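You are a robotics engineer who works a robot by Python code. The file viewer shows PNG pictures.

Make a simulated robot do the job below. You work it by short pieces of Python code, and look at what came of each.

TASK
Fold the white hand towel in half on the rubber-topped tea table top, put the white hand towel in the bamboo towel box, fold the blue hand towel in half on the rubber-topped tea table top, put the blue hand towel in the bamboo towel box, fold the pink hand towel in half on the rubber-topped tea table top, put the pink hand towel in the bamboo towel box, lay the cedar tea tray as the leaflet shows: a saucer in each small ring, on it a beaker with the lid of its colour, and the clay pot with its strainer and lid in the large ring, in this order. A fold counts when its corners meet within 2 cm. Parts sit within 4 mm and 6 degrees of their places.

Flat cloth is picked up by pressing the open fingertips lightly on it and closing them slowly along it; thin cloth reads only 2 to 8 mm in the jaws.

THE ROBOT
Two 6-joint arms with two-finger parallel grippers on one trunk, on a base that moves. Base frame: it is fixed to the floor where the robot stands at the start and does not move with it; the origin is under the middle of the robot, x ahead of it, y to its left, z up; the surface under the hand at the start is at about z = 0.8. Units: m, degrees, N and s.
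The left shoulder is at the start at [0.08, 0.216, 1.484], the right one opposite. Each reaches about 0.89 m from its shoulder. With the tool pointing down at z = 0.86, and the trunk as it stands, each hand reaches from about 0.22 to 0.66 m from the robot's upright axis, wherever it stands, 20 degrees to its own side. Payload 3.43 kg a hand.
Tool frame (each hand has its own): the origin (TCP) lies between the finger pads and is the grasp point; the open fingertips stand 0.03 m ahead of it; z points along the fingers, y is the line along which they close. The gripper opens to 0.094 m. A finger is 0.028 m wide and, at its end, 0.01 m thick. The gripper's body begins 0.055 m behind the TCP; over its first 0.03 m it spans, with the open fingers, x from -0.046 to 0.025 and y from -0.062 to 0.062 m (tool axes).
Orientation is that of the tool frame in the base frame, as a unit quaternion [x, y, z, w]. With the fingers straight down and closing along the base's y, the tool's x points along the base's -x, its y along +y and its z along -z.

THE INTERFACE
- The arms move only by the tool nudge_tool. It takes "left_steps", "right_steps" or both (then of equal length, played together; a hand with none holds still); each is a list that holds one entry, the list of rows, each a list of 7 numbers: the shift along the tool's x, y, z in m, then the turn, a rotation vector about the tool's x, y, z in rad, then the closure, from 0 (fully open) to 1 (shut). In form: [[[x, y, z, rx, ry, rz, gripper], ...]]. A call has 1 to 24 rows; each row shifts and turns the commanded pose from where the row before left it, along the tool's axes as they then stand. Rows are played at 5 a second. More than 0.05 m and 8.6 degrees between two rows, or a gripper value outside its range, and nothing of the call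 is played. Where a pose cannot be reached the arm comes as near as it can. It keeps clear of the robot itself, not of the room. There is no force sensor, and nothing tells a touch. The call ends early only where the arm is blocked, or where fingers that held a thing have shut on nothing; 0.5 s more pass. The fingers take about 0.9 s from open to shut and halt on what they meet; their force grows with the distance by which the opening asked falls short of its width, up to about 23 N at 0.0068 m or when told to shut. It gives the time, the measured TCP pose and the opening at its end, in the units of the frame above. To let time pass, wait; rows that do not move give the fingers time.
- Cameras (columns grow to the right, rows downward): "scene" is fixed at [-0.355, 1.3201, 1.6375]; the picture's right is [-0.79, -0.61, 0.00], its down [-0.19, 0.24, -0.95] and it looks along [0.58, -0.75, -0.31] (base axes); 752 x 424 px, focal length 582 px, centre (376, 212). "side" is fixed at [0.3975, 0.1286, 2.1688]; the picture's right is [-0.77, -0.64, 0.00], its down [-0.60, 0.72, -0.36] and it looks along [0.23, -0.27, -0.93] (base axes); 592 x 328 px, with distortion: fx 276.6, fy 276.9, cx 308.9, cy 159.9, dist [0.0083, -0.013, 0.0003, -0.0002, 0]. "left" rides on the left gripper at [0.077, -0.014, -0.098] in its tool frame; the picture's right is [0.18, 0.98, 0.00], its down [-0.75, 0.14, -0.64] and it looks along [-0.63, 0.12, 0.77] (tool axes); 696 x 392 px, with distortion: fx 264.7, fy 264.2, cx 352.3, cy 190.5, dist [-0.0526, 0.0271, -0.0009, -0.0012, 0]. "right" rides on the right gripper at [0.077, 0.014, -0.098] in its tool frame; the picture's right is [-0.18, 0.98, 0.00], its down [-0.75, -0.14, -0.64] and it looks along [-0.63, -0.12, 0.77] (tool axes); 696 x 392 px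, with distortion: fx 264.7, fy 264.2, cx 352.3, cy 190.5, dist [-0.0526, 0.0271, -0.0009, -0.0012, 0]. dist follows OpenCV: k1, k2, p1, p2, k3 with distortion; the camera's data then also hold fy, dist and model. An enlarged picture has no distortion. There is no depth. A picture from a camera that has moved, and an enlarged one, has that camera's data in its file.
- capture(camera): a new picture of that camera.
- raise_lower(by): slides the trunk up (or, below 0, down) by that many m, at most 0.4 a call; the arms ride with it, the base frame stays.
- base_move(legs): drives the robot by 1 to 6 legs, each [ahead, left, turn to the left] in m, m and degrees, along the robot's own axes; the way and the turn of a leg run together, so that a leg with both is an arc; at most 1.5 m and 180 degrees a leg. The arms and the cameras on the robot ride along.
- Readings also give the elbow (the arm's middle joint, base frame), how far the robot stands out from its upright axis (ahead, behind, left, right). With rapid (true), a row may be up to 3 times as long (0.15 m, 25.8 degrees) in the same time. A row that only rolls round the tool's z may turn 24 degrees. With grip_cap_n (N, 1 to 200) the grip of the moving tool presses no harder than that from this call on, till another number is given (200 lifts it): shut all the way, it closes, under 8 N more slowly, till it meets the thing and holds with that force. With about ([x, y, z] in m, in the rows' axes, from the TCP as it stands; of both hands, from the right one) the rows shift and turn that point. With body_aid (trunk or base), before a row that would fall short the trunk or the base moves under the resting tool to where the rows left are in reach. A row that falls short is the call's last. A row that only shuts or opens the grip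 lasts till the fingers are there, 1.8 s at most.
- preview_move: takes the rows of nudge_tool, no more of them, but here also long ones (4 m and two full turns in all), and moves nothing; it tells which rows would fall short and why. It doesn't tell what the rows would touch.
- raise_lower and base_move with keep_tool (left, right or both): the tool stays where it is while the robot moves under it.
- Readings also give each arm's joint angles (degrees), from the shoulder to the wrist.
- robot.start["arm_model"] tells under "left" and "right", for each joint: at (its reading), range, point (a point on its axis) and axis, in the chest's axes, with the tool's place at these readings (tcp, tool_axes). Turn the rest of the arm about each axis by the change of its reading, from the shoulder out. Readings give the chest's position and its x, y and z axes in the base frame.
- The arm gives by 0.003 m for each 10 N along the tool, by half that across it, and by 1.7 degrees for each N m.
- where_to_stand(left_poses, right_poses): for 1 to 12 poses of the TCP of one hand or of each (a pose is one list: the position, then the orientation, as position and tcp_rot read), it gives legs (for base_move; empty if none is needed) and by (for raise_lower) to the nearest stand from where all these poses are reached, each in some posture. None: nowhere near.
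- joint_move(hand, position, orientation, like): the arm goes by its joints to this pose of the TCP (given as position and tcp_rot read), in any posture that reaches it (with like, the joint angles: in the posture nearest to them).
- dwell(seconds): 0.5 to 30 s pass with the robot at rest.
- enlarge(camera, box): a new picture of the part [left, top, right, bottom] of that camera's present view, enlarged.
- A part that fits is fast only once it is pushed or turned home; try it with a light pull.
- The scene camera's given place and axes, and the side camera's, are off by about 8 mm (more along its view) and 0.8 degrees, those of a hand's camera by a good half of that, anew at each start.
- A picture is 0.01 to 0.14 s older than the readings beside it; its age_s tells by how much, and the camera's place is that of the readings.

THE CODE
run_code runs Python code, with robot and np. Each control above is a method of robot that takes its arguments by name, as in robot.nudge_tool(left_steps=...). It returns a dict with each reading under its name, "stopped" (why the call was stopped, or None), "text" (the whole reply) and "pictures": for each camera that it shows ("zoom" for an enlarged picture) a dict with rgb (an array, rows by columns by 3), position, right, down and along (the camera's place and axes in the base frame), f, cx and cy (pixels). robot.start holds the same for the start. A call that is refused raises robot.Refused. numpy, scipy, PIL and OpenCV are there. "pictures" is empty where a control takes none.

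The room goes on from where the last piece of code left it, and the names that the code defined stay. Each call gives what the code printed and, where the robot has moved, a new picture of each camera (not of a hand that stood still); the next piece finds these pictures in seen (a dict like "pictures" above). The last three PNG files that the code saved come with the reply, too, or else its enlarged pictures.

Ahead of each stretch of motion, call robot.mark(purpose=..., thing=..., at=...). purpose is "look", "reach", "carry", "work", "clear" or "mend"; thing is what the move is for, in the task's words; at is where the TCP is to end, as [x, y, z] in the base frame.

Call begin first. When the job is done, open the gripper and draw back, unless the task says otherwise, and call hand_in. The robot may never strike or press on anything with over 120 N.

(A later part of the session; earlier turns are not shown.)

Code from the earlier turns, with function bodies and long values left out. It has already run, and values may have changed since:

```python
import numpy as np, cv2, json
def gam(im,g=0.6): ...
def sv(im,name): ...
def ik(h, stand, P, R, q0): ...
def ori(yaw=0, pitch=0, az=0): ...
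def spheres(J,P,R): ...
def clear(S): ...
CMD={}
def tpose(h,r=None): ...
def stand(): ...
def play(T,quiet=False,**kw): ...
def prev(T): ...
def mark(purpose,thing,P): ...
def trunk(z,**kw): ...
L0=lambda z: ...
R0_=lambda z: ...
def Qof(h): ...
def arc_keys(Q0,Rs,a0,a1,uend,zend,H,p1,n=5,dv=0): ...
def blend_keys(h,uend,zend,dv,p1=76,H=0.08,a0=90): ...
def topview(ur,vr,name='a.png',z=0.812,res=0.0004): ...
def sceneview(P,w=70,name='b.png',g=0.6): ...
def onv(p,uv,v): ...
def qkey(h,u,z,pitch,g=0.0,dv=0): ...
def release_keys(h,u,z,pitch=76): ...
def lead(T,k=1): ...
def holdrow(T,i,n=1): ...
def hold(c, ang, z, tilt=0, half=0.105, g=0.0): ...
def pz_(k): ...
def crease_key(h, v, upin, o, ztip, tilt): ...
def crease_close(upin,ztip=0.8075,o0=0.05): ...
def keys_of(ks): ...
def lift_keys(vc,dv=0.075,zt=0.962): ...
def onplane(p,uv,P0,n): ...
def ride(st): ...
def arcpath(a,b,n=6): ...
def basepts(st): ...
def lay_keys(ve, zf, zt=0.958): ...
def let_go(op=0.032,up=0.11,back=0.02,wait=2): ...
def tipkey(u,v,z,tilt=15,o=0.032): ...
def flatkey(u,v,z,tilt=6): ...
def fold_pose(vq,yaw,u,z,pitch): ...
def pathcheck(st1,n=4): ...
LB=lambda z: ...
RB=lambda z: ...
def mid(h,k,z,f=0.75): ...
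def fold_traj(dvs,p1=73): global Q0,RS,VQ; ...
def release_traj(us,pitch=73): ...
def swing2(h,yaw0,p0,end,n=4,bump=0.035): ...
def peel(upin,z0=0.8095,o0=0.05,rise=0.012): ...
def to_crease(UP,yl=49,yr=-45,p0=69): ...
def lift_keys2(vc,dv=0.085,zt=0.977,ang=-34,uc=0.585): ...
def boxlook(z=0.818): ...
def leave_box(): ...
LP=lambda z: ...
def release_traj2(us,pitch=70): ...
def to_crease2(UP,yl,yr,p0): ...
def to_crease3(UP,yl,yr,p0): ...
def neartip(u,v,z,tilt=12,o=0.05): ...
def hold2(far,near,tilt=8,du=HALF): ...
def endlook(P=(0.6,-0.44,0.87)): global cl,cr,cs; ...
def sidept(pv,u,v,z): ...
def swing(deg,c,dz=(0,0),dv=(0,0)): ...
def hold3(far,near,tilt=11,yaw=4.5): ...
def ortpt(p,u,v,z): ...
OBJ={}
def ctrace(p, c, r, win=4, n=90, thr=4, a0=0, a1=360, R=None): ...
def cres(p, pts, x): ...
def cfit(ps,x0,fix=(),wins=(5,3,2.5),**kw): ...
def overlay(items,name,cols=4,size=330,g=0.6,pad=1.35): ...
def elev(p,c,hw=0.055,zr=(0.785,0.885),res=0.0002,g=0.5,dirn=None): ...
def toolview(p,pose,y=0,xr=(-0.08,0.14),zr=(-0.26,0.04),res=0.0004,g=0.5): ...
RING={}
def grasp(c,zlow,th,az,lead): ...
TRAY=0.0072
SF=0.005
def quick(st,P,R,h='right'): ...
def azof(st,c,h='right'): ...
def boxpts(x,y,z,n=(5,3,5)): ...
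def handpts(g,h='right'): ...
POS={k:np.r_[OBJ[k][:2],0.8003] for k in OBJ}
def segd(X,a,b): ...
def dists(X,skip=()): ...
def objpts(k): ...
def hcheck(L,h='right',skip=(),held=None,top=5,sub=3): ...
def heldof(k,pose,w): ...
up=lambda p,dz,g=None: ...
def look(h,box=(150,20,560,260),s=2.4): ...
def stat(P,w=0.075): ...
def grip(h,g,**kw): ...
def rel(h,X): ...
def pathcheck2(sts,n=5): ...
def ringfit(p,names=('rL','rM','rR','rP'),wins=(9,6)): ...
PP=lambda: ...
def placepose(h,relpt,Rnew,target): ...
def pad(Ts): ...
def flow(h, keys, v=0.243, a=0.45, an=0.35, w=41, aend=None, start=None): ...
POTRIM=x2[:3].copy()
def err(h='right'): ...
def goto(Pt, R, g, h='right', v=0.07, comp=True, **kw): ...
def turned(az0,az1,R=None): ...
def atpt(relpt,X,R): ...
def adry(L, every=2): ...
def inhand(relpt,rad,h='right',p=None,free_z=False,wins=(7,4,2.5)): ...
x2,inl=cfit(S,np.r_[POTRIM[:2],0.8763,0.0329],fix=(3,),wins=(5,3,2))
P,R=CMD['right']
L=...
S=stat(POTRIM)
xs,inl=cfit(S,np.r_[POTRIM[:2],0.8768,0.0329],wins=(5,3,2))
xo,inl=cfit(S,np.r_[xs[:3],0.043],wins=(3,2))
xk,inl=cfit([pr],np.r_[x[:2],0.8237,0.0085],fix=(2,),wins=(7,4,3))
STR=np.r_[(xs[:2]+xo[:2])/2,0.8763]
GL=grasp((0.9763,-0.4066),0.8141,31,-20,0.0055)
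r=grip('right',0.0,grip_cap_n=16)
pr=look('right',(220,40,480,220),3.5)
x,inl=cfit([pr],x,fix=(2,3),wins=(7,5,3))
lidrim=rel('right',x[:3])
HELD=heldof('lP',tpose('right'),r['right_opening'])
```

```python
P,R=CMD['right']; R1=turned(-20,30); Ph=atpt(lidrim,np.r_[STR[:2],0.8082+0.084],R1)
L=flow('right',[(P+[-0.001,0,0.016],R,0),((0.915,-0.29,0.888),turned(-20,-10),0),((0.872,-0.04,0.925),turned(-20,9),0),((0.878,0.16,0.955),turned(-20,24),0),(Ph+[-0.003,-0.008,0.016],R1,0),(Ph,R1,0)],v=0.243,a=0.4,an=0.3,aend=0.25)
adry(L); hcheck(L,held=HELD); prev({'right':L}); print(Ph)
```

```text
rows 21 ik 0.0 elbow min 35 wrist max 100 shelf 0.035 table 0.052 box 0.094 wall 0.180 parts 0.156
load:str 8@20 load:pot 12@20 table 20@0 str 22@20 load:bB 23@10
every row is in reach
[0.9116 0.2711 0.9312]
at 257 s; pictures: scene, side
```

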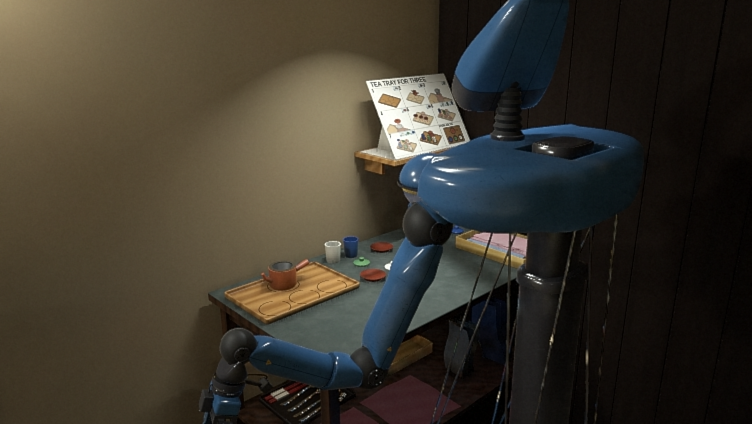

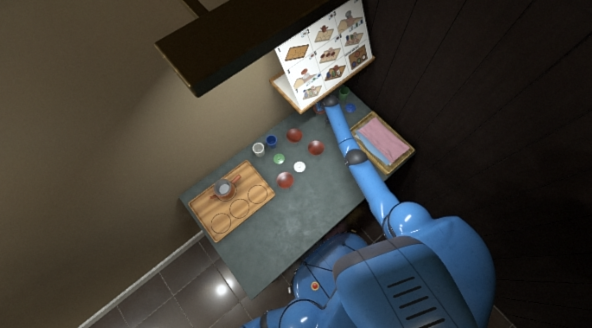

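```python
mark('carry','lid of the clay pot',Ph-[0,0,0.013])
r=play({'right':L})
pr=look('right',(220,10,480,200),3.5); x=inhand(lidrim,0.0401,p=pr)
xp,inl=cfit([pr],np.r_[STR,0.0429],fix=(2,3),wins=(7,4,2.5)); print('strainer by hand cam',((xp[:3]-STR)*1000).round(1),len(inl[0]))
S=stat(x[:3]-[0,0,0.02]); x2,inl=cfit(S[:1],x,fix=(2,3),wins=(4,3,2)); print('static',x2.round(4),((x2[:3]-STR)*1000).round(1),[len(i) for i in inl])
overlay([(pr,[x,xp],None),(S[0],[x,np.r_[STR,0.0429],np.r_[STR,0.0329]],None)],'a.png',cols=2,size=780,pad=1.3,g=0.5)
```

```text
right at [0.9114 0.2716 0.9312] err mm [-0.2  0.5  0. ] deg [ 0.2  0.1 -0.3] open 0.0164 q [-32.1, 62.5, 0.0, 43.3, -1.0, -74.8, 2.3]
stand [ 0.1859  0.0878 -0.1277  1.1913] t 261.1
in hand [0.9197 0.2757 0.8922 0.0401] [ 0.7 -0.2  0. ] 45
strainer by hand cam [-0.6  1.2  0. ] 45
static [0.9203 0.2749 0.8922 0.0401] [ 1.  -0.4 15.9] [73]
at 261 s; pictures: scene, right, side, a.png
```

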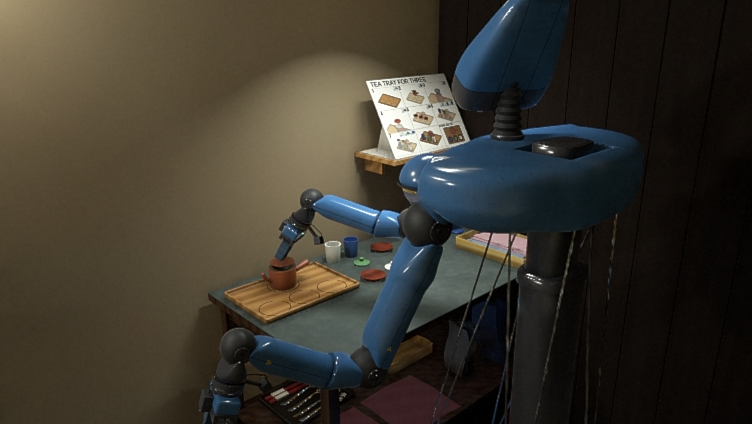

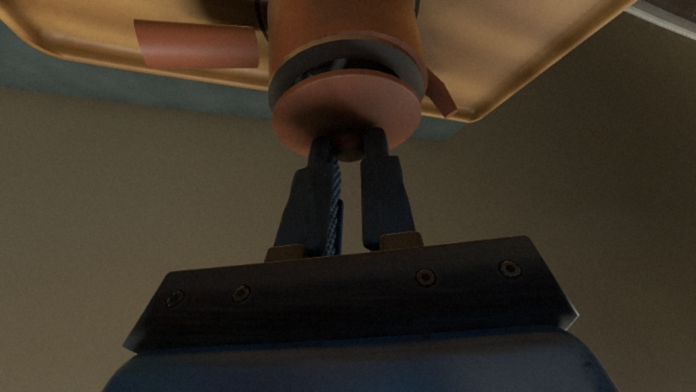

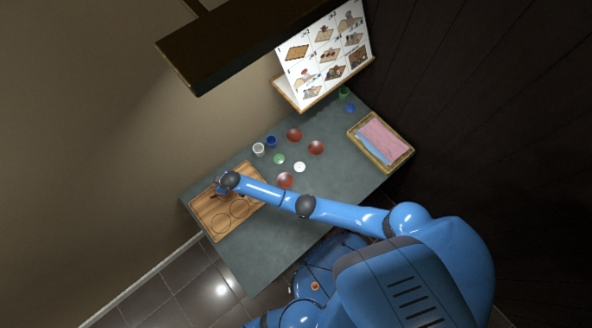

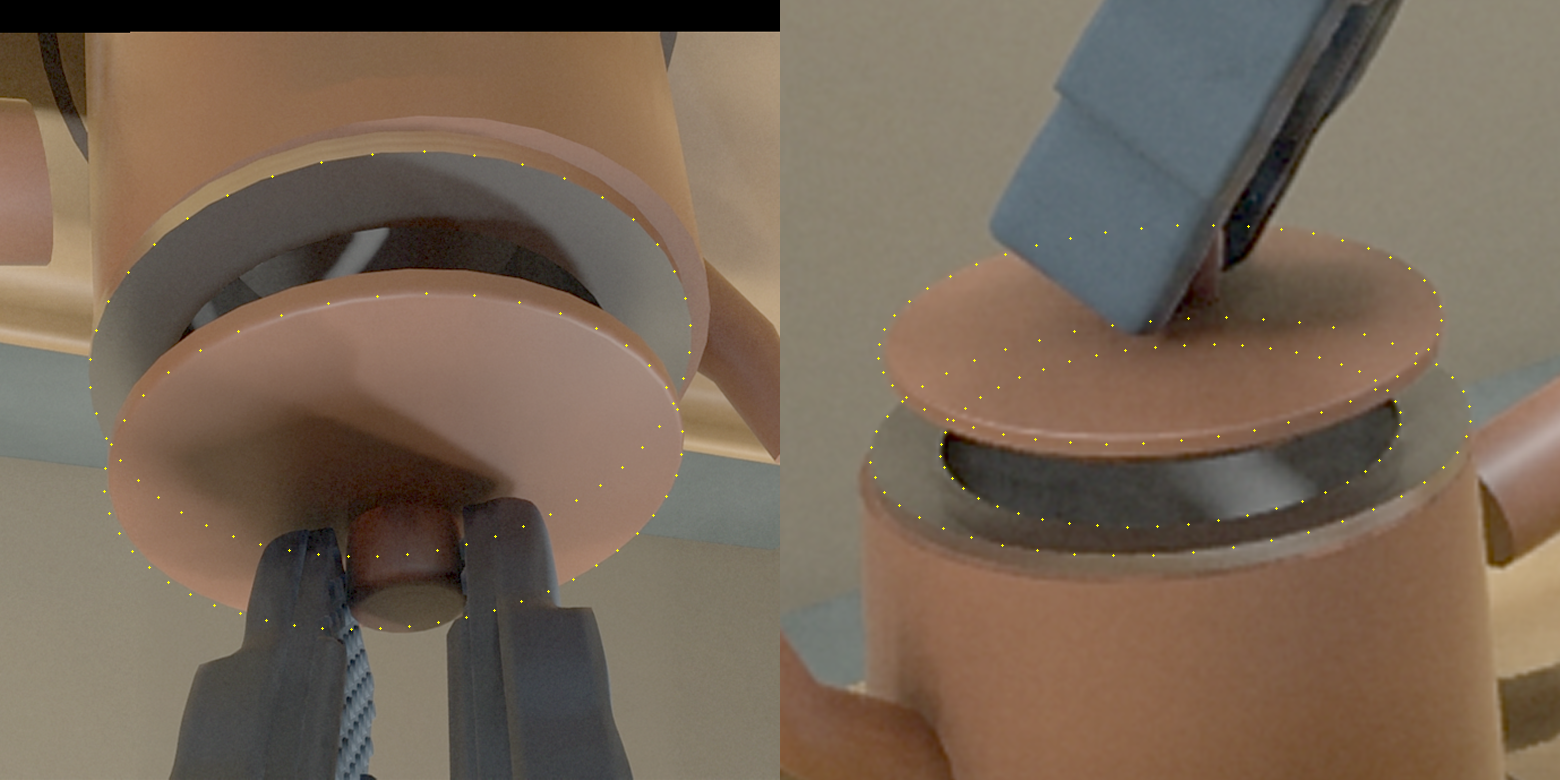

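```python
P,R=tpose('right'); Rc=CMD['right'][1]; C=CMD['right'][0]
L=flow('right',[(C+[-0.001,0.0006,-0.005],Rc,0),(C+[-0.001,0.0006,-0.0137],Rc,0)],v=0.03,a=0.15,aend=0.08)
r=play({'right':L}); print(len(L))
S=stat(STR); P,R=tpose('right'); x0=np.r_[P+R.apply(lidrim),0.0401]; print(x0.round(4))
pr=look('right',(220,10,480,200),3.5); x=inhand(lidrim,0.0401,p=pr)
overlay([(pr,[x],None),(S[0],[x],None)],'a.png',cols=2,size=780,pad=1.4,g=0.5)
```

```text
right at [0.9105 0.2716 0.9182] err mm [-0.1 -0.   0.7] deg [ 0.2  0.1 -0.3] open 0.0164 q [-32.2, 61.7, 0.0, 42.5, -1.0, -73.2, 2.4]
stand [ 0.1856  0.0878 -0.1277  1.1913] t 262.3
3
[0.9181 0.2759 0.8792 0.0401]
in hand [0.9189 0.2759 0.8792 0.0401] [ 0.8 -0.   0. ] 45
at 262 s; pictures: scene, right, side, a.png
```

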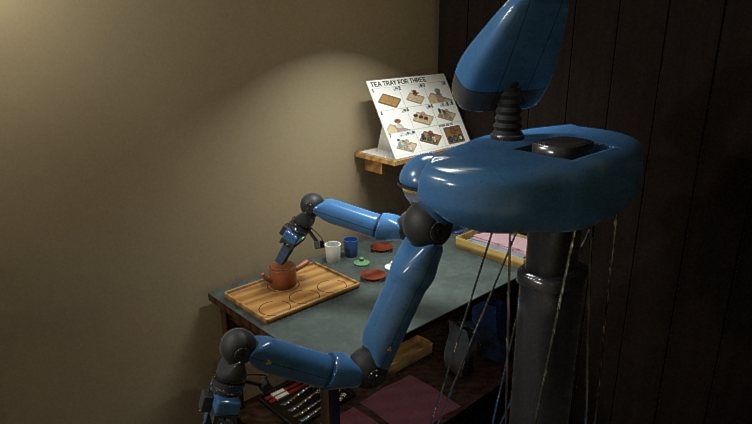

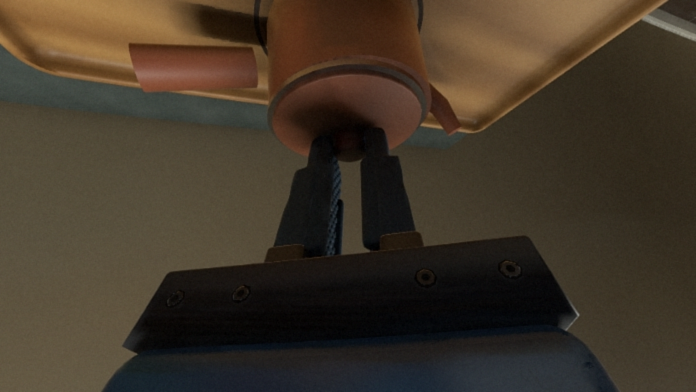

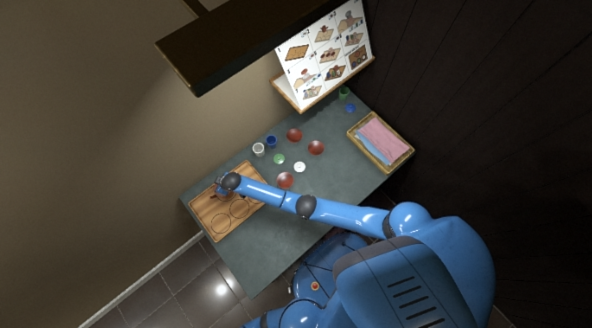

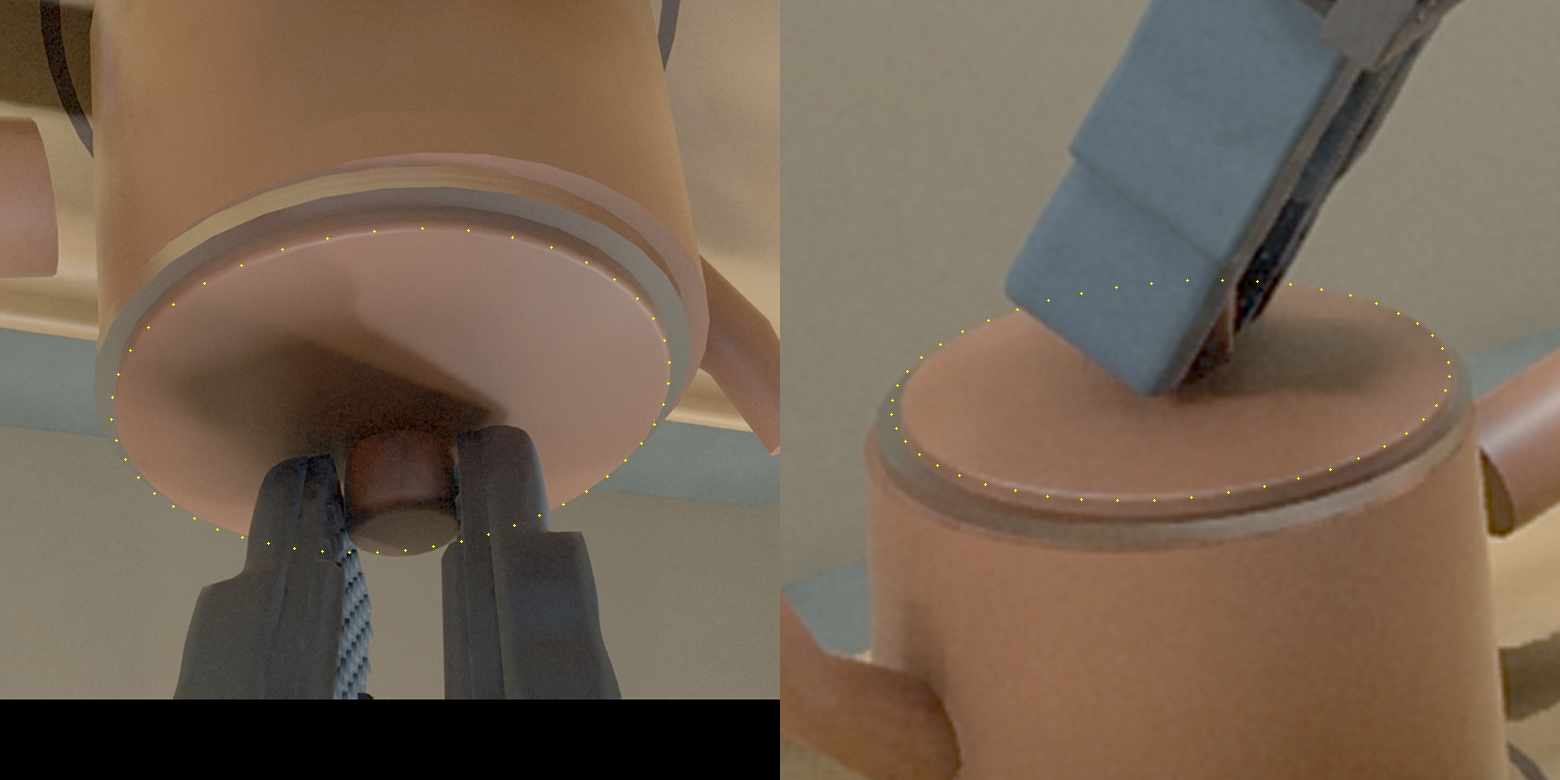

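```python
def pose_q(P,R,st):
    az=azof(st,P); q,e,J=ik('right',st,P,R,np.array([-az,45,0,70,0,-80,0.])); Sp=spheres(J,P,R); c=clear(Sp); return e,q[3],abs(q[5]),min(c['table'],c['box']),c['shelf']
PLAN=[('sA',0.8035,0.008,'rL',TRAY),('sA',0.8035,0.008,'rR',TRAY),('sB',0.8035,0.008,'rM',TRAY),('sC',0.8035,0.008,'rL',TRAY),('sC',0.8035,0.008,'rR',TRAY),
('bB',0.843,0.008,'rL',TRAY+SF),('bG',0.843,0.005,'rM',TRAY+SF),('bW',0.843,0.008,'rR',TRAY+SF),('lB',0.8137,0.005,'rL',TRAY+SF+0.06),('lG',0.8137,0.005,'rM',TRAY+SF+0.06),('lW',0.8137,0.005,'rR',TRAY+SF+0.06)]
st=stand()
for k,zl,ld,rg,dz in PLAN:
    print(k,rg,end=': ')
    for th in((10,15,20,25) if k!='bG' else (33,37,41,45)):
        Q=np.array([pose_q(*grasp(c,z,th,azof(st,c),ld),st) for c,z in((OBJ[k],zl),(OBJ[k],zl+0.04),(RING[rg],zl+dz),(RING[rg],zl+dz+0.04))])
        print('[%d e%.0f el%.0f w%.0f c%.0f s%.0f]'%(th,Q[:,0].max()*1000,Q[:,1].min(),Q[:,2].max(),Q[:,3].min()*1000,Q[:,4].min()*1000),end=' ')
    print()
```

```text
sA rL: [10 e34 el12 w115 c25 s173] [15 e18 el12 w115 c15 s177] [20 e2 el12 w113 c5 s185] [25 e0 el36 w108 c1 s196] 
sA rR: [10 e22 el71 w115 c25 s173] [15 e7 el77 w115 c15 s177] [20 e0 el83 w113 c5 s185] [25 e0 el87 w108 c1 s196] 
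sB rM: [10 e11 el46 w115 c37 s56] [15 e0 el56 w114 c25 s70] [20 e0 el64 w111 c14 s89] [25 e0 el70 w106 c5 s109] 
sC rL: [10 e34 el12 w97 c80 s15] [15 e18 el12 w96 c80 s18] [20 e2 el12 w94 c79 s23] [25 e0 el36 w92 c70 s30] 
sC rR: [10 e0 el46 w109 c80 s15] [15 e0 el56 w107 c68 s18] [20 e0 el63 w104 c53 s23] [25 e0 el70 w100 c39 s30] 
bB rL: [10 e27 el12 w88 c119 s53] [15 e11 el12 w92 c119 s58] [20 e0 el28 w91 c119 s60] [25 e0 el43 w90 c109 s60] 
bG rM: [33 e13 el12 w92 c69 s5] [37 e2 el12 w89 c57 s14] [41 e0 el30 w85 c46 s27] [45 e0 el39 w81 c36 s41] 
bW rR: [10 e16 el12 w115 c99 s111] [15 e0 el19 w112 c82 s113] [20 e0 el40 w110 c67 s118] [25 e0 el51 w106 c52 s120] 
lB rL: [10 e26 el12 w81 c68 s8] [15 e10 el12 w78 c58 s13] [20 e0 el30 w84 c47 s25] [25 e0 el44 w86 c36 s41] 
lG rM: [10 e0 el52 w107 c90 s93] [15 e0 el61 w105 c80 s92] [20 e0 el68 w103 c64 s95] [25 e0 el74 w101 c49 s101] 
lW rR: [10 e31 el74 w115 c24 s98] [15 e16 el81 w115 c15 s110] [20 e0 el86 w115 c5 s122] [25 e0 el91 w111 c-1 s140]
at 262 s; pictures: none, as the robot has not moved
```

```python
for zc in(1.235,1.26):
  st=(*stand()[:3],zc); print(zc)
  for k,zl,ld,rg,dz in PLAN:
    print(k,rg,end=': ')
    for th in((15,20,25,30) if k!='bG' else (41,45,48,51)):
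        Q=np.array([pose_q(*grasp(c,z,th,azof(st,c),ld),st) for c,z in((OBJ[k],zl),(OBJ[k],zl+0.04),(RING[rg],zl+dz),(RING[rg],zl+dz+0.04))])
        print('[%d e%.0f el%.0f w%.0f c%.0f s%.0f]'%(th,Q[:,0].max()*1000,Q[:,1].min(),Q[:,2].max(),Q[:,3].min()*1000,Q[:,4].min()*1000),end=' ')
    print()
```

```text
1.235
sA rL: [15 e27 el12 w110 c49 s176] [20 e12 el12 w106 c43 s185] [25 e0 el23 w101 c41 s196] [30 e0 el39 w96 c41 s208] 
sA rR: [15 e0 el73 w110 c49 s176] [20 e0 el79 w106 c43 s185] [25 e0 el83 w101 c41 s196] [30 e0 el87 w96 c41 s208] 
sB rM: [15 e0 el50 w108 c59 s70] [20 e0 el59 w104 c49 s89] [25 e0 el65 w100 c42 s109] [30 e0 el70 w95 c40 s129] 
sC rL: [15 e27 el12 w90 c80 s18] [20 e12 el12 w88 c79 s23] [25 e0 el23 w85 c70 s30] [30 e0 el39 w82 c59 s41] 
sC rR: [15 e0 el50 w101 c80 s18] [20 e0 el58 w98 c79 s23] [25 e0 el65 w94 c70 s30] [30 e0 el70 w90 c59 s41] 
bB rL: [15 e18 el12 w86 c119 s56] [20 e2 el12 w86 c119 s58] [25 e0 el37 w84 c109 s60] [30 e0 el47 w82 c99 s62] 
bG rM: [41 e3 el12 w79 c63 s27] [45 e0 el27 w75 c55 s41] [48 e0 el33 w72 c49 s51] [51 e0 el37 w68 c44 s63] 
bW rR: [15 e7 el12 w107 c112 s111] [20 e0 el32 w104 c97 s115] [25 e0 el45 w100 c83 s118] [30 e0 el53 w96 c71 s120] 
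lB rL: [15 e15 el12 w74 c58 s15] [20 e0 el19 w78 c47 s25] [25 e0 el39 w81 c36 s41] [30 e0 el49 w80 c25 s57] 
lG rM: [15 e0 el58 w100 c90 s92] [20 e0 el65 w98 c89 s95] [25 e0 el72 w96 c80 s101] [30 e0 el77 w93 c70 s110] 
lW rR: [15 e0 el79 w112 c48 s105] [20 e0 el84 w108 c41 s122] [25 e0 el89 w104 c39 s140] [30 e0 el93 w100 c39 s158] 
1.26
sA rL: [15 e34 el12 w106 c71 s176] [20 e19 el12 w102 c66 s185] [25 e4 el12 w97 c64 s196] [30 e0 el32 w92 c59 s208] 
sA rR: [15 e0 el70 w106 c71 s176] [20 e0 el76 w102 c66 s185] [25 e0 el80 w97 c64 s196] [30 e0 el84 w92 c59 s208] 
sB rM: [15 e0 el46 w104 c80 s70] [20 e0 el55 w100 c71 s89] [25 e0 el62 w96 c65 s109] [30 e0 el67 w91 c59 s129] 
sC rL: [15 e34 el12 w86 c80 s18] [20 e19 el12 w84 c79 s23] [25 e4 el12 w82 c70 s30] [30 e0 el32 w78 c59 s41] 
sC rR: [15 e0 el45 w97 c80 s18] [20 e0 el54 w94 c79 s23] [25 e0 el61 w90 c70 s30] [30 e0 el66 w86 c59 s41] 
bB rL: [15 e23 el12 w81 c119 s55] [20 e7 el12 w82 c119 s56] [25 e0 el31 w81 c109 s60] [30 e0 el43 w78 c99 s62] 
bG rM: [41 e11 el12 w76 c63 s27] [45 e3 el12 w71 c55 s41] [48 e0 el22 w68 c49 s51] [51 e0 el29 w65 c44 s63] 
bW rR: [15 e12 el12 w104 c119 s110] [20 e0 el24 w101 c116 s114] [25 e0 el40 w97 c103 s117] [30 e0 el50 w93 c91 s119] 
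lB rL: [15 e20 el12 w72 c58 s16] [20 e5 el12 w74 c47 s25] [25 e0 el33 w77 c36 s41] [30 e0 el44 w76 c25 s57] 
lG rM: [15 e0 el55 w97 c90 s92] [20 e0 el63 w95 c89 s95] [25 e0 el69 w93 c80 s101] [30 e0 el75 w89 c70 s110] 
lW rR: [15 e0 el77 w108 c69 s105] [20 e0 el82 w104 c64 s122] [25 e0 el87 w101 c63 s140] [30 e0 el91 w97 c63 s158]
at 262 s; pictures: none, as the robot has not moved
```

```python
mark('clear','lid of the clay pot',CMD['right'][0]+[0,0,0.044])
grip('right',0.04,quiet=True)
r=trunk(1.235)
POS['lP']=np.r_[STR[:2],0.8713]
S=stat(STR); xl,inl=cfit(S[:1],np.r_[STR[:2],0.8793,0.0401],fix=(2,3),wins=(4,3,2)); print('lid',xl.round(4),len(inl[0]))
sv(gam(S[0]['rgb'],0.6),'a.png')
GA=grasp(OBJ['sA'],0.8038,28,16,0.0075); P,R=CMD['right']
L=flow('right',[((0.85,0.18,0.945),ori(26,30,26),0.07),((0.78,0.05,0.895),ori(18,28,18),0.094),(GA[0]+[0.001,0.004,0.036],GA[1],0.094),up(GA,0.022,0.094)],a=0.4,aend=0.3)
adry(L); hcheck(L); prev({'right':L}); hcheck([up(GA,d,0.094) for d in(0.022,0.01,0)]); adry([up(GA,0,0.094)]); print([round(k[2],3) for k in L])
```

```text
trunk [ 0.1861  0.0882 -0.1277  1.2332] {'left': array([0.4216, 0.7919, 0.8426]), 'right': array([0.9108, 0.2718, 0.9604])}
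lid [0.9186 0.2754 0.8793 0.0401] 78
rows 11 ik 0.0 elbow min 46 wrist max 99 shelf 0.205 table 0.039 box 0.253 wall 0.448 parts 0.179
sA 12@10 lW 23@10 table 25@10 trayrim 29@10 lP 34@0
every row is in reach
sA 3@2 table 3@2 lW 15@2 trayrim 22@2 tray 24@2
rows 1 ik 0.0 elbow min 106 wrist max 92 shelf 0.218 table 0.040 box 0.251 wall 0.448 parts 0.164
[0.042, 0.048, 0.057, 0.069, 0.077, 0.083, 0.09, 0.094, 0.094, 0.094, 0.094]
at 264 s; pictures: scene, right, left, side, a.png
```

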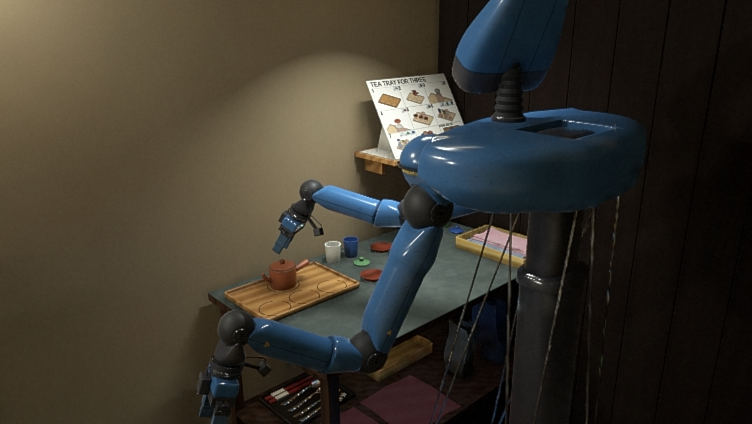

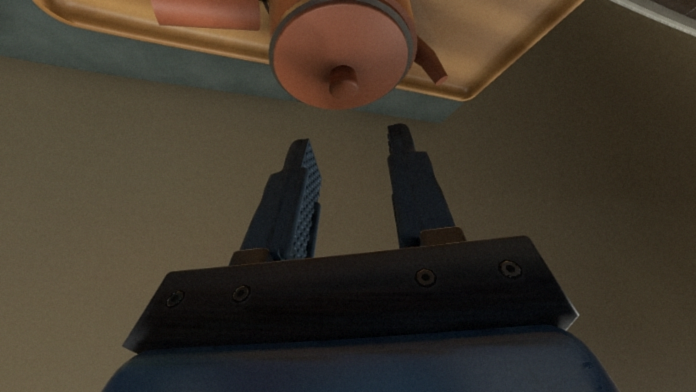

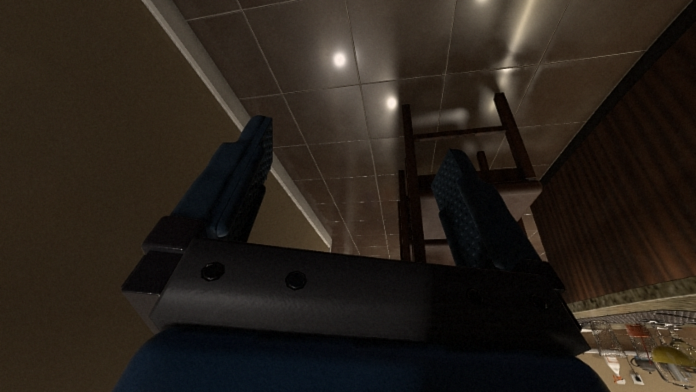

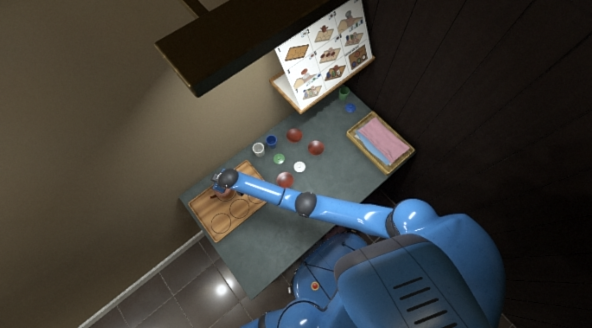

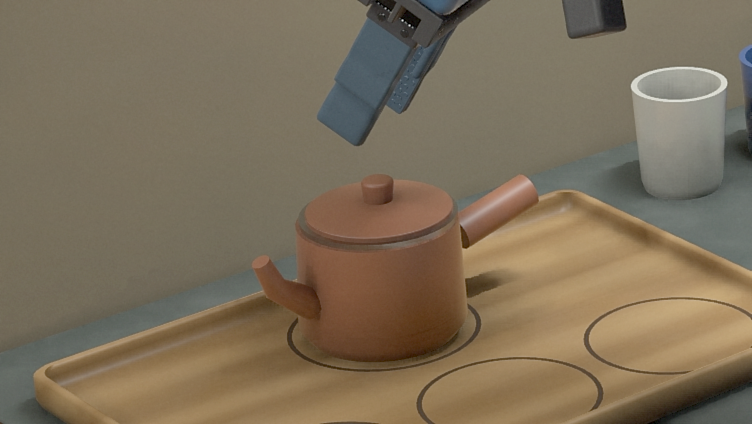

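```python
def snap(L):
    g=L[-1][2]; return [(p,R,g if abs(x-g)<0.007 else x) for p,R,x in L]
mark('reach','saucer',GA[0])
r=play({'right':snap(L)})
def seeobj(k,box=(200,10,500,200),s=3,wins=(9,5,3),x0=None):
    global pr
    pr=look('right',box,s); x0=OBJ[k] if x0 is None else x0; x,inl=cfit([pr],x0,fix=(2,3),wins=wins); print(k,x.round(4),((x-x0)*1000).round(1)[:2],len(inl[0])); return x
x=seeobj('sA')
overlay([(pr,[x],None)],'a.png',cols=1,size=700,pad=1.6,g=0.5)
```

```text
right at [0.7595 0.012  0.8599] err mm [ 0.  -0.7  1. ] deg [-0.  -0.1  0.5] open 0.094 q [-15.8, 15.6, 0.0, 108.3, 0.4, -95.8, -0.7]
stand [ 0.1856  0.0878 -0.1277  1.2333] t 266.8
sA [0.7682 0.0155 0.8145 0.0439] [-0.2  0.3] 90
at 267 s; pictures: scene, right, side, a.png
```

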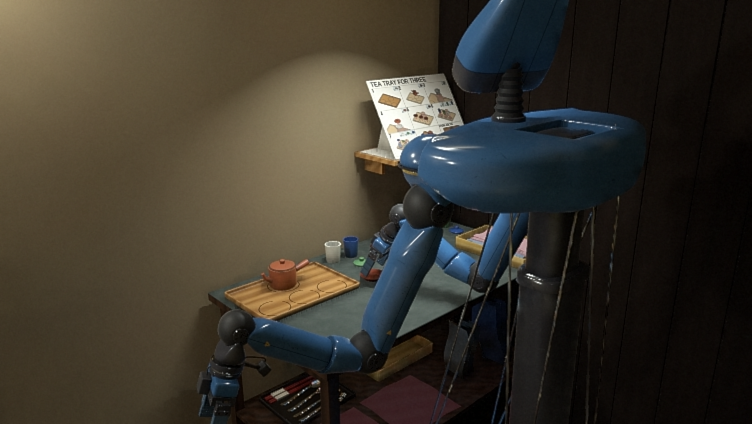

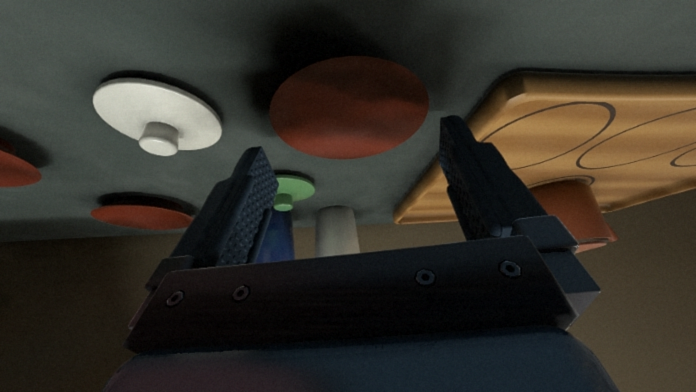

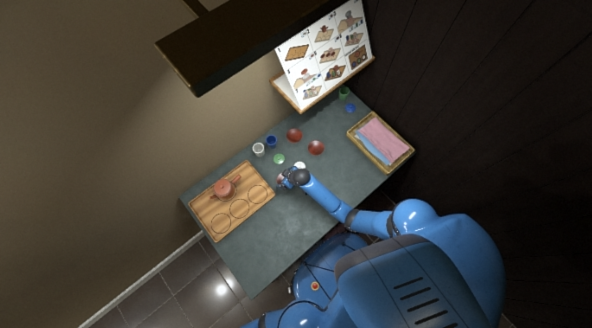

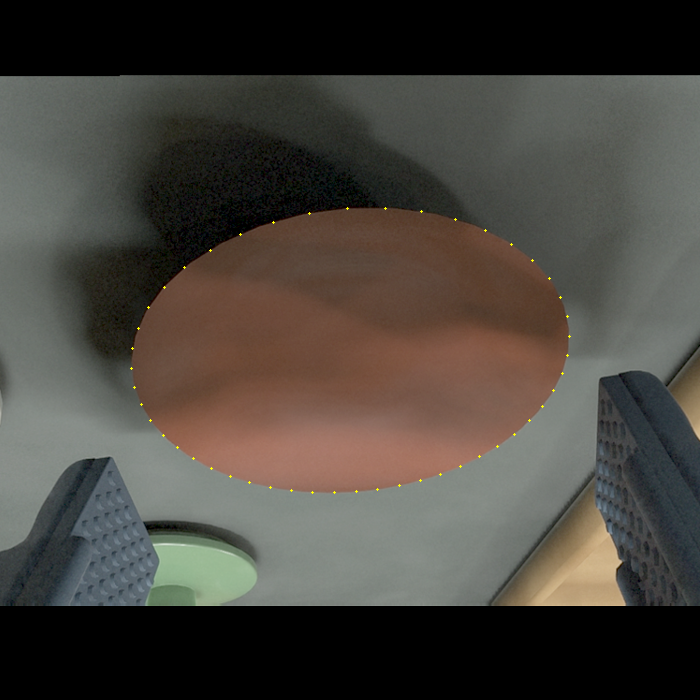

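```python
GA=grasp(x[:2],0.8038,28,16,0.0075)
r=goto(*GA,0.094)
if tpose('right')[0][2]-GA[0][2]<0.002: r=grip('right',0.0,grip_cap_n=16)
x=seeobj('sA',box=(200,20,500,220),x0=x); srel=rel('right',x[:3]); POS['sA'][:2]=x[:2]; HELD=heldof('sA',tpose('right'),r['right_opening'])
overlay([(pr,[x],None)],'a.png',cols=1,size=700,pad=1.4,g=0.5)
P,R=CMD['right']; R1=turned(16,44); Ph=atpt(srel,np.r_[RING['rL'],0.8145+TRAY+0.012],R1)
L=flow('right',[(P+[0,0.001,0.02],R,0),((0.765,0.12,0.882),turned(16,24),0),((0.785,0.30,0.884),turned(16,38),0),(Ph+[-0.001,-0.008,0.012],R1,0),(Ph,R1,0)],v=0.22,a=0.35,an=0.3,aend=0.25)
adry(L); hcheck(L,held=HELD); prev({'right':L}); hcheck([(Ph-[0,0,0.012],R1,0.094)],skip=('sA',))
```

```text
right at [0.7603 0.013  0.837 ] err mm [ 0.9 -0.7  1.2] deg [-0.  -0.1  0.5] open 0.094 q [-15.9, 14.2, 0.0, 105.8, 0.3, -91.9, -0.6]
stand [ 0.1857  0.0878 -0.1277  1.2333] t 267.9
right at [0.7597 0.0137 0.8368] err mm [ 0.3 -0.   1. ] deg [-0.1 -0.2  0.4] open 0.086 q [-16.0, 14.1, 0.0, 105.9, 0.2, -91.8, -0.5]
stand [ 0.1855  0.0877 -0.1277  1.2333] t 268.9
sA [0.7681 0.0159 0.8145 0.0439] [-0.1  0.4] 83
rows 14 ik 0.0 elbow min 37 wrist max 97 shelf 0.215 table 0.040 box 0.252 wall 0.448 parts 0.159
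table 9@0 load:trayrim 11@13 trayrim 13@13 tray 15@13 lW 22@0
every row is in reach
tray 3@0 trayrim 7@0 table 11@0 pot 50@0 str 55@0
at 269 s; pictures: scene, right, side, a.png
```

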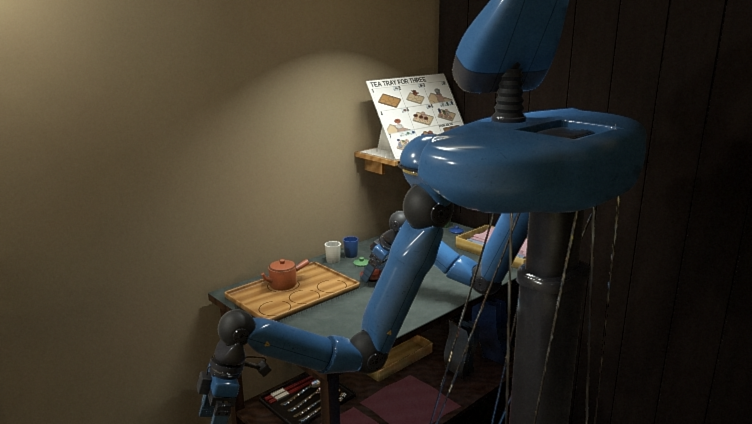

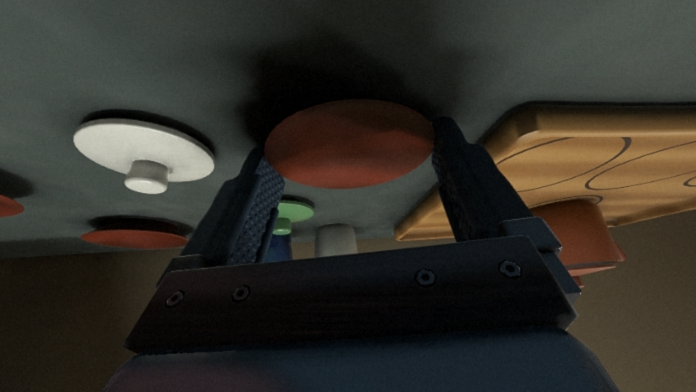

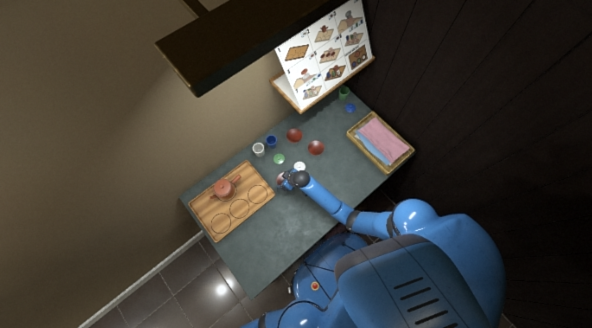

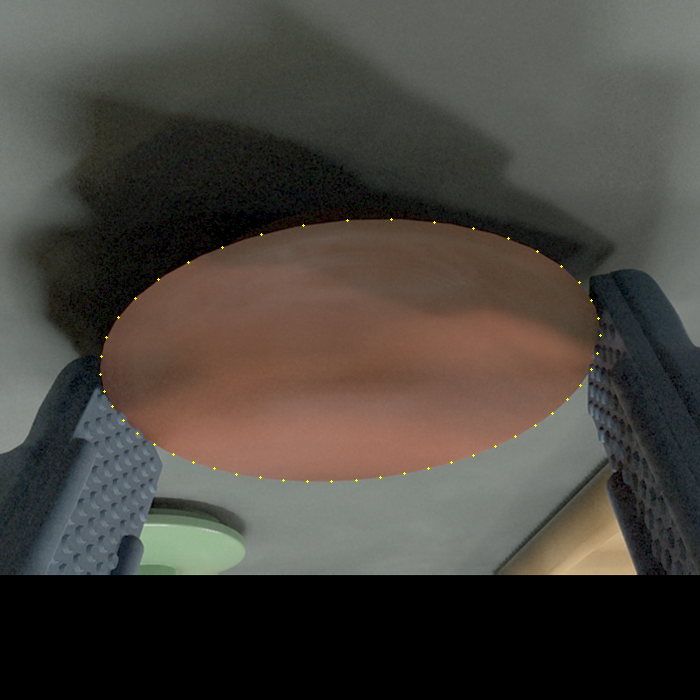

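```python
mark('carry','saucer',Ph-[0,0,0.012])
r=play({'right':L})
def overring(relpt,rad,rg,name='a.png'):
    global pr,S
    pr=look('right',(200,10,500,220),3); x=inhand(relpt,rad,p=pr)
    S=stat(x[:3]-[0,0,0.01]); x2,inl=cfit(S,x,fix=(3,),wins=(4,3,2)); print('static',x2.round(4),'off ring',((x2[:2]-RING[rg])*1000).round(1),[len(i) for i in inl],'hand cam off ring',((x[:2]-RING[rg])*1000).round(1))
    rg_=np.r_[RING[rg],0.8077,0.0474]
    overlay([(pr,[x,rg_],None),(S[0],[x2,rg_],None),(S[1],[x2,rg_],None)],name,cols=3,size=520,pad=1.3,g=0.5); return x,x2
x,x2=overring(srel,0.0439,'rL'); ringfit(pr,('rL','rM'));
```

```text
right at [0.7943 0.3801 0.8575] err mm [-1.8 -0.1  1.5] deg [0.3 0.1 0.4] open 0.086 q [-43.8, 54.9, 0.0, 38.8, 0.7, -65.6, -0.8]
stand [ 0.1856  0.088  -0.1277  1.2333] t 272.2
in hand [0.8007 0.3861 0.8352 0.0439] [ 0.2 -0.1  0. ] 63
static [0.8017 0.3853 0.8354 0.0439] off ring [-0.7 -0.8] [56, 38] hand cam off ring [-1.7  0. ]
at 272 s; pictures: scene, right, side, a.png
```

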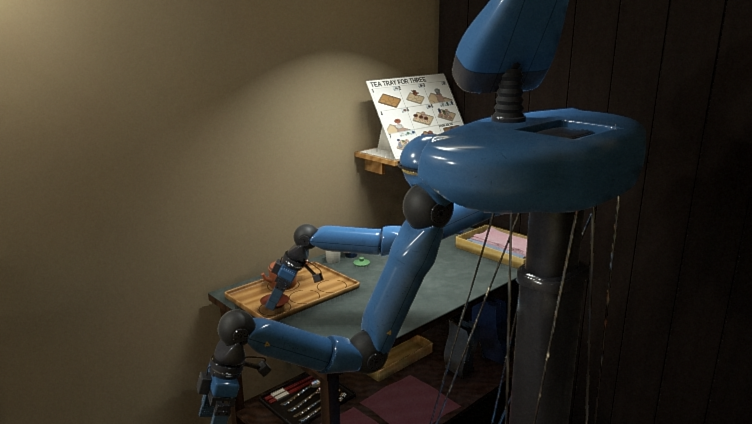

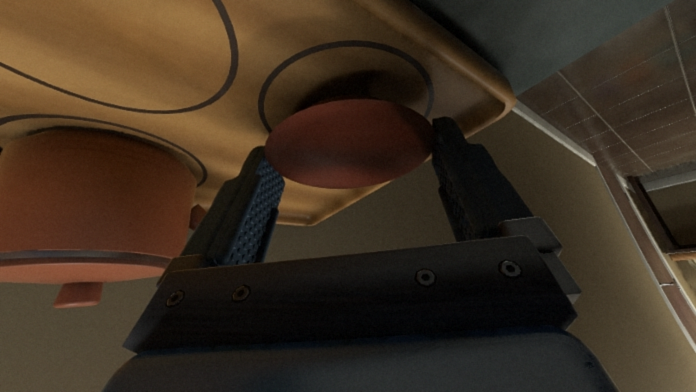

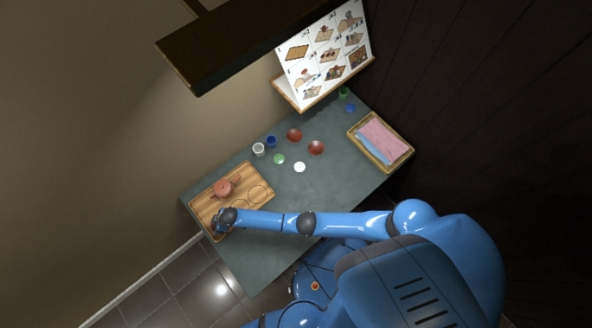

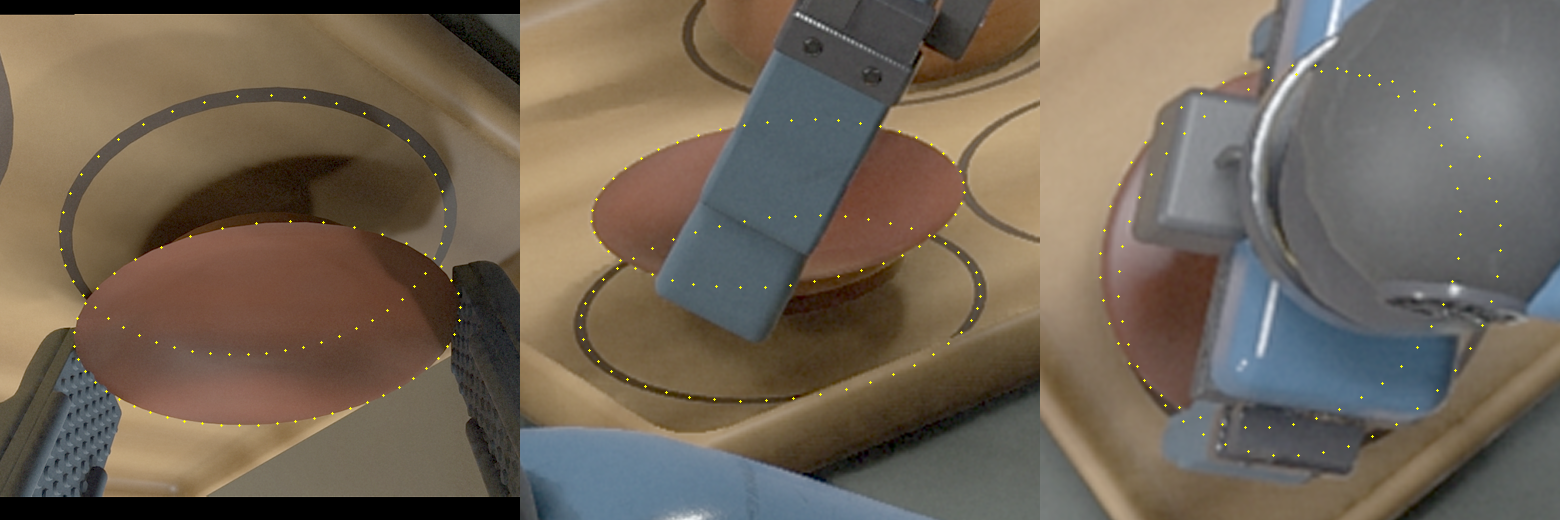

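```python
TRAY=0.0076
def setdown(d,v=0.035):
    C,Rc=CMD['right']; d=np.array(d)
    L=flow('right',[(C+[d[0],d[1],d[2]*0.45],Rc,0),(C+d,Rc,0)],v=v,a=0.15,aend=0.07); e0=err(); r=play({'right':L}); print('rows',len(L),'change of error',((err()-e0)*1000).round(1)); return r
r=setdown([0.0008,0.0007,0.8145+TRAY-x2[2]-0.0006])
x,x2=overring(srel,0.0439,'rL')
if np.linalg.norm(x2[:2]-RING['rL'])<0.0015 and x2[2]<0.8145+TRAY+0.001:
    mark('clear','saucer',CMD['right'][0]+[0,0,0.022]); grip('right',0.094)
    POS['sA']=np.r_[x2[:2],0.8079]
GB=grasp(OBJ['sB'],0.8038,22,-4,0.008); P,R=CMD['right']
L=flow('right',[(P+[0,0,0.024],R,0.094),((0.785,0.28,0.888),ori(36,27,36),0.094),((0.775,0.04,0.895),ori(17,24,17),0.094),((0.788,-0.16,0.885),ori(1,22,1),0.094),(GB[0]+[0,0.006,0.032],GB[1],0.094),up(GB,0.022,0.094)],a=0.4,aend=0.3)
adry(L); hcheck(L); prev({'right':L}); hcheck([up(GB,d,0.094) for d in(0.022,0.01,0)]); adry([up(GB,0,0.094)])
```

```text
right at [0.7961 0.3808 0.8451] err mm [-0.7 -0.2  3. ] deg [ 0.4 -0.   0.3] open 0.086 q [-43.7, 55.8, 0.0, 34.6, 0.7, -62.1, -0.9]
stand [ 0.1856  0.0879 -0.1277  1.2333] t 273.0
rows 3 change of error [ 1.  -0.1  1.5]
in hand [0.803  0.3868 0.8228 0.0439] [ 0.5 -0.   0. ] 79
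static [0.8038 0.386  0.8225 0.0439] off ring [ 1.3 -0. ] [63, 36] hand cam off ring [0.5 0.7]
right at [0.796  0.3804 0.8429] err mm [-0.9 -0.5  0.8] deg [0.  0.3 0.4] open 0.094 q [-43.8, 56.3, 0.0, 33.4, 0.6, -61.9, -0.9]
stand [ 0.1857  0.0879 -0.1333  1.2333] t 273.8
rows 19 ik 0.0 elbow min 34 wrist max 106 shelf 0.100 table 0.046 box 0.140 wall 0.349 parts 0.152
sA 2@0 tray 6@0 trayrim 8@0 sB 12@18 table 14@0
every row is in reach
sB 3@2 table 3@2 lW 43@2 sC 67@2 lG 115@2
rows 1 ik 0.0 elbow min 97 wrist max 96 shelf 0.121 table 0.045 box 0.129 wall 0.349 parts 0.164
at 274 s; pictures: scene, right, side, a.png
```

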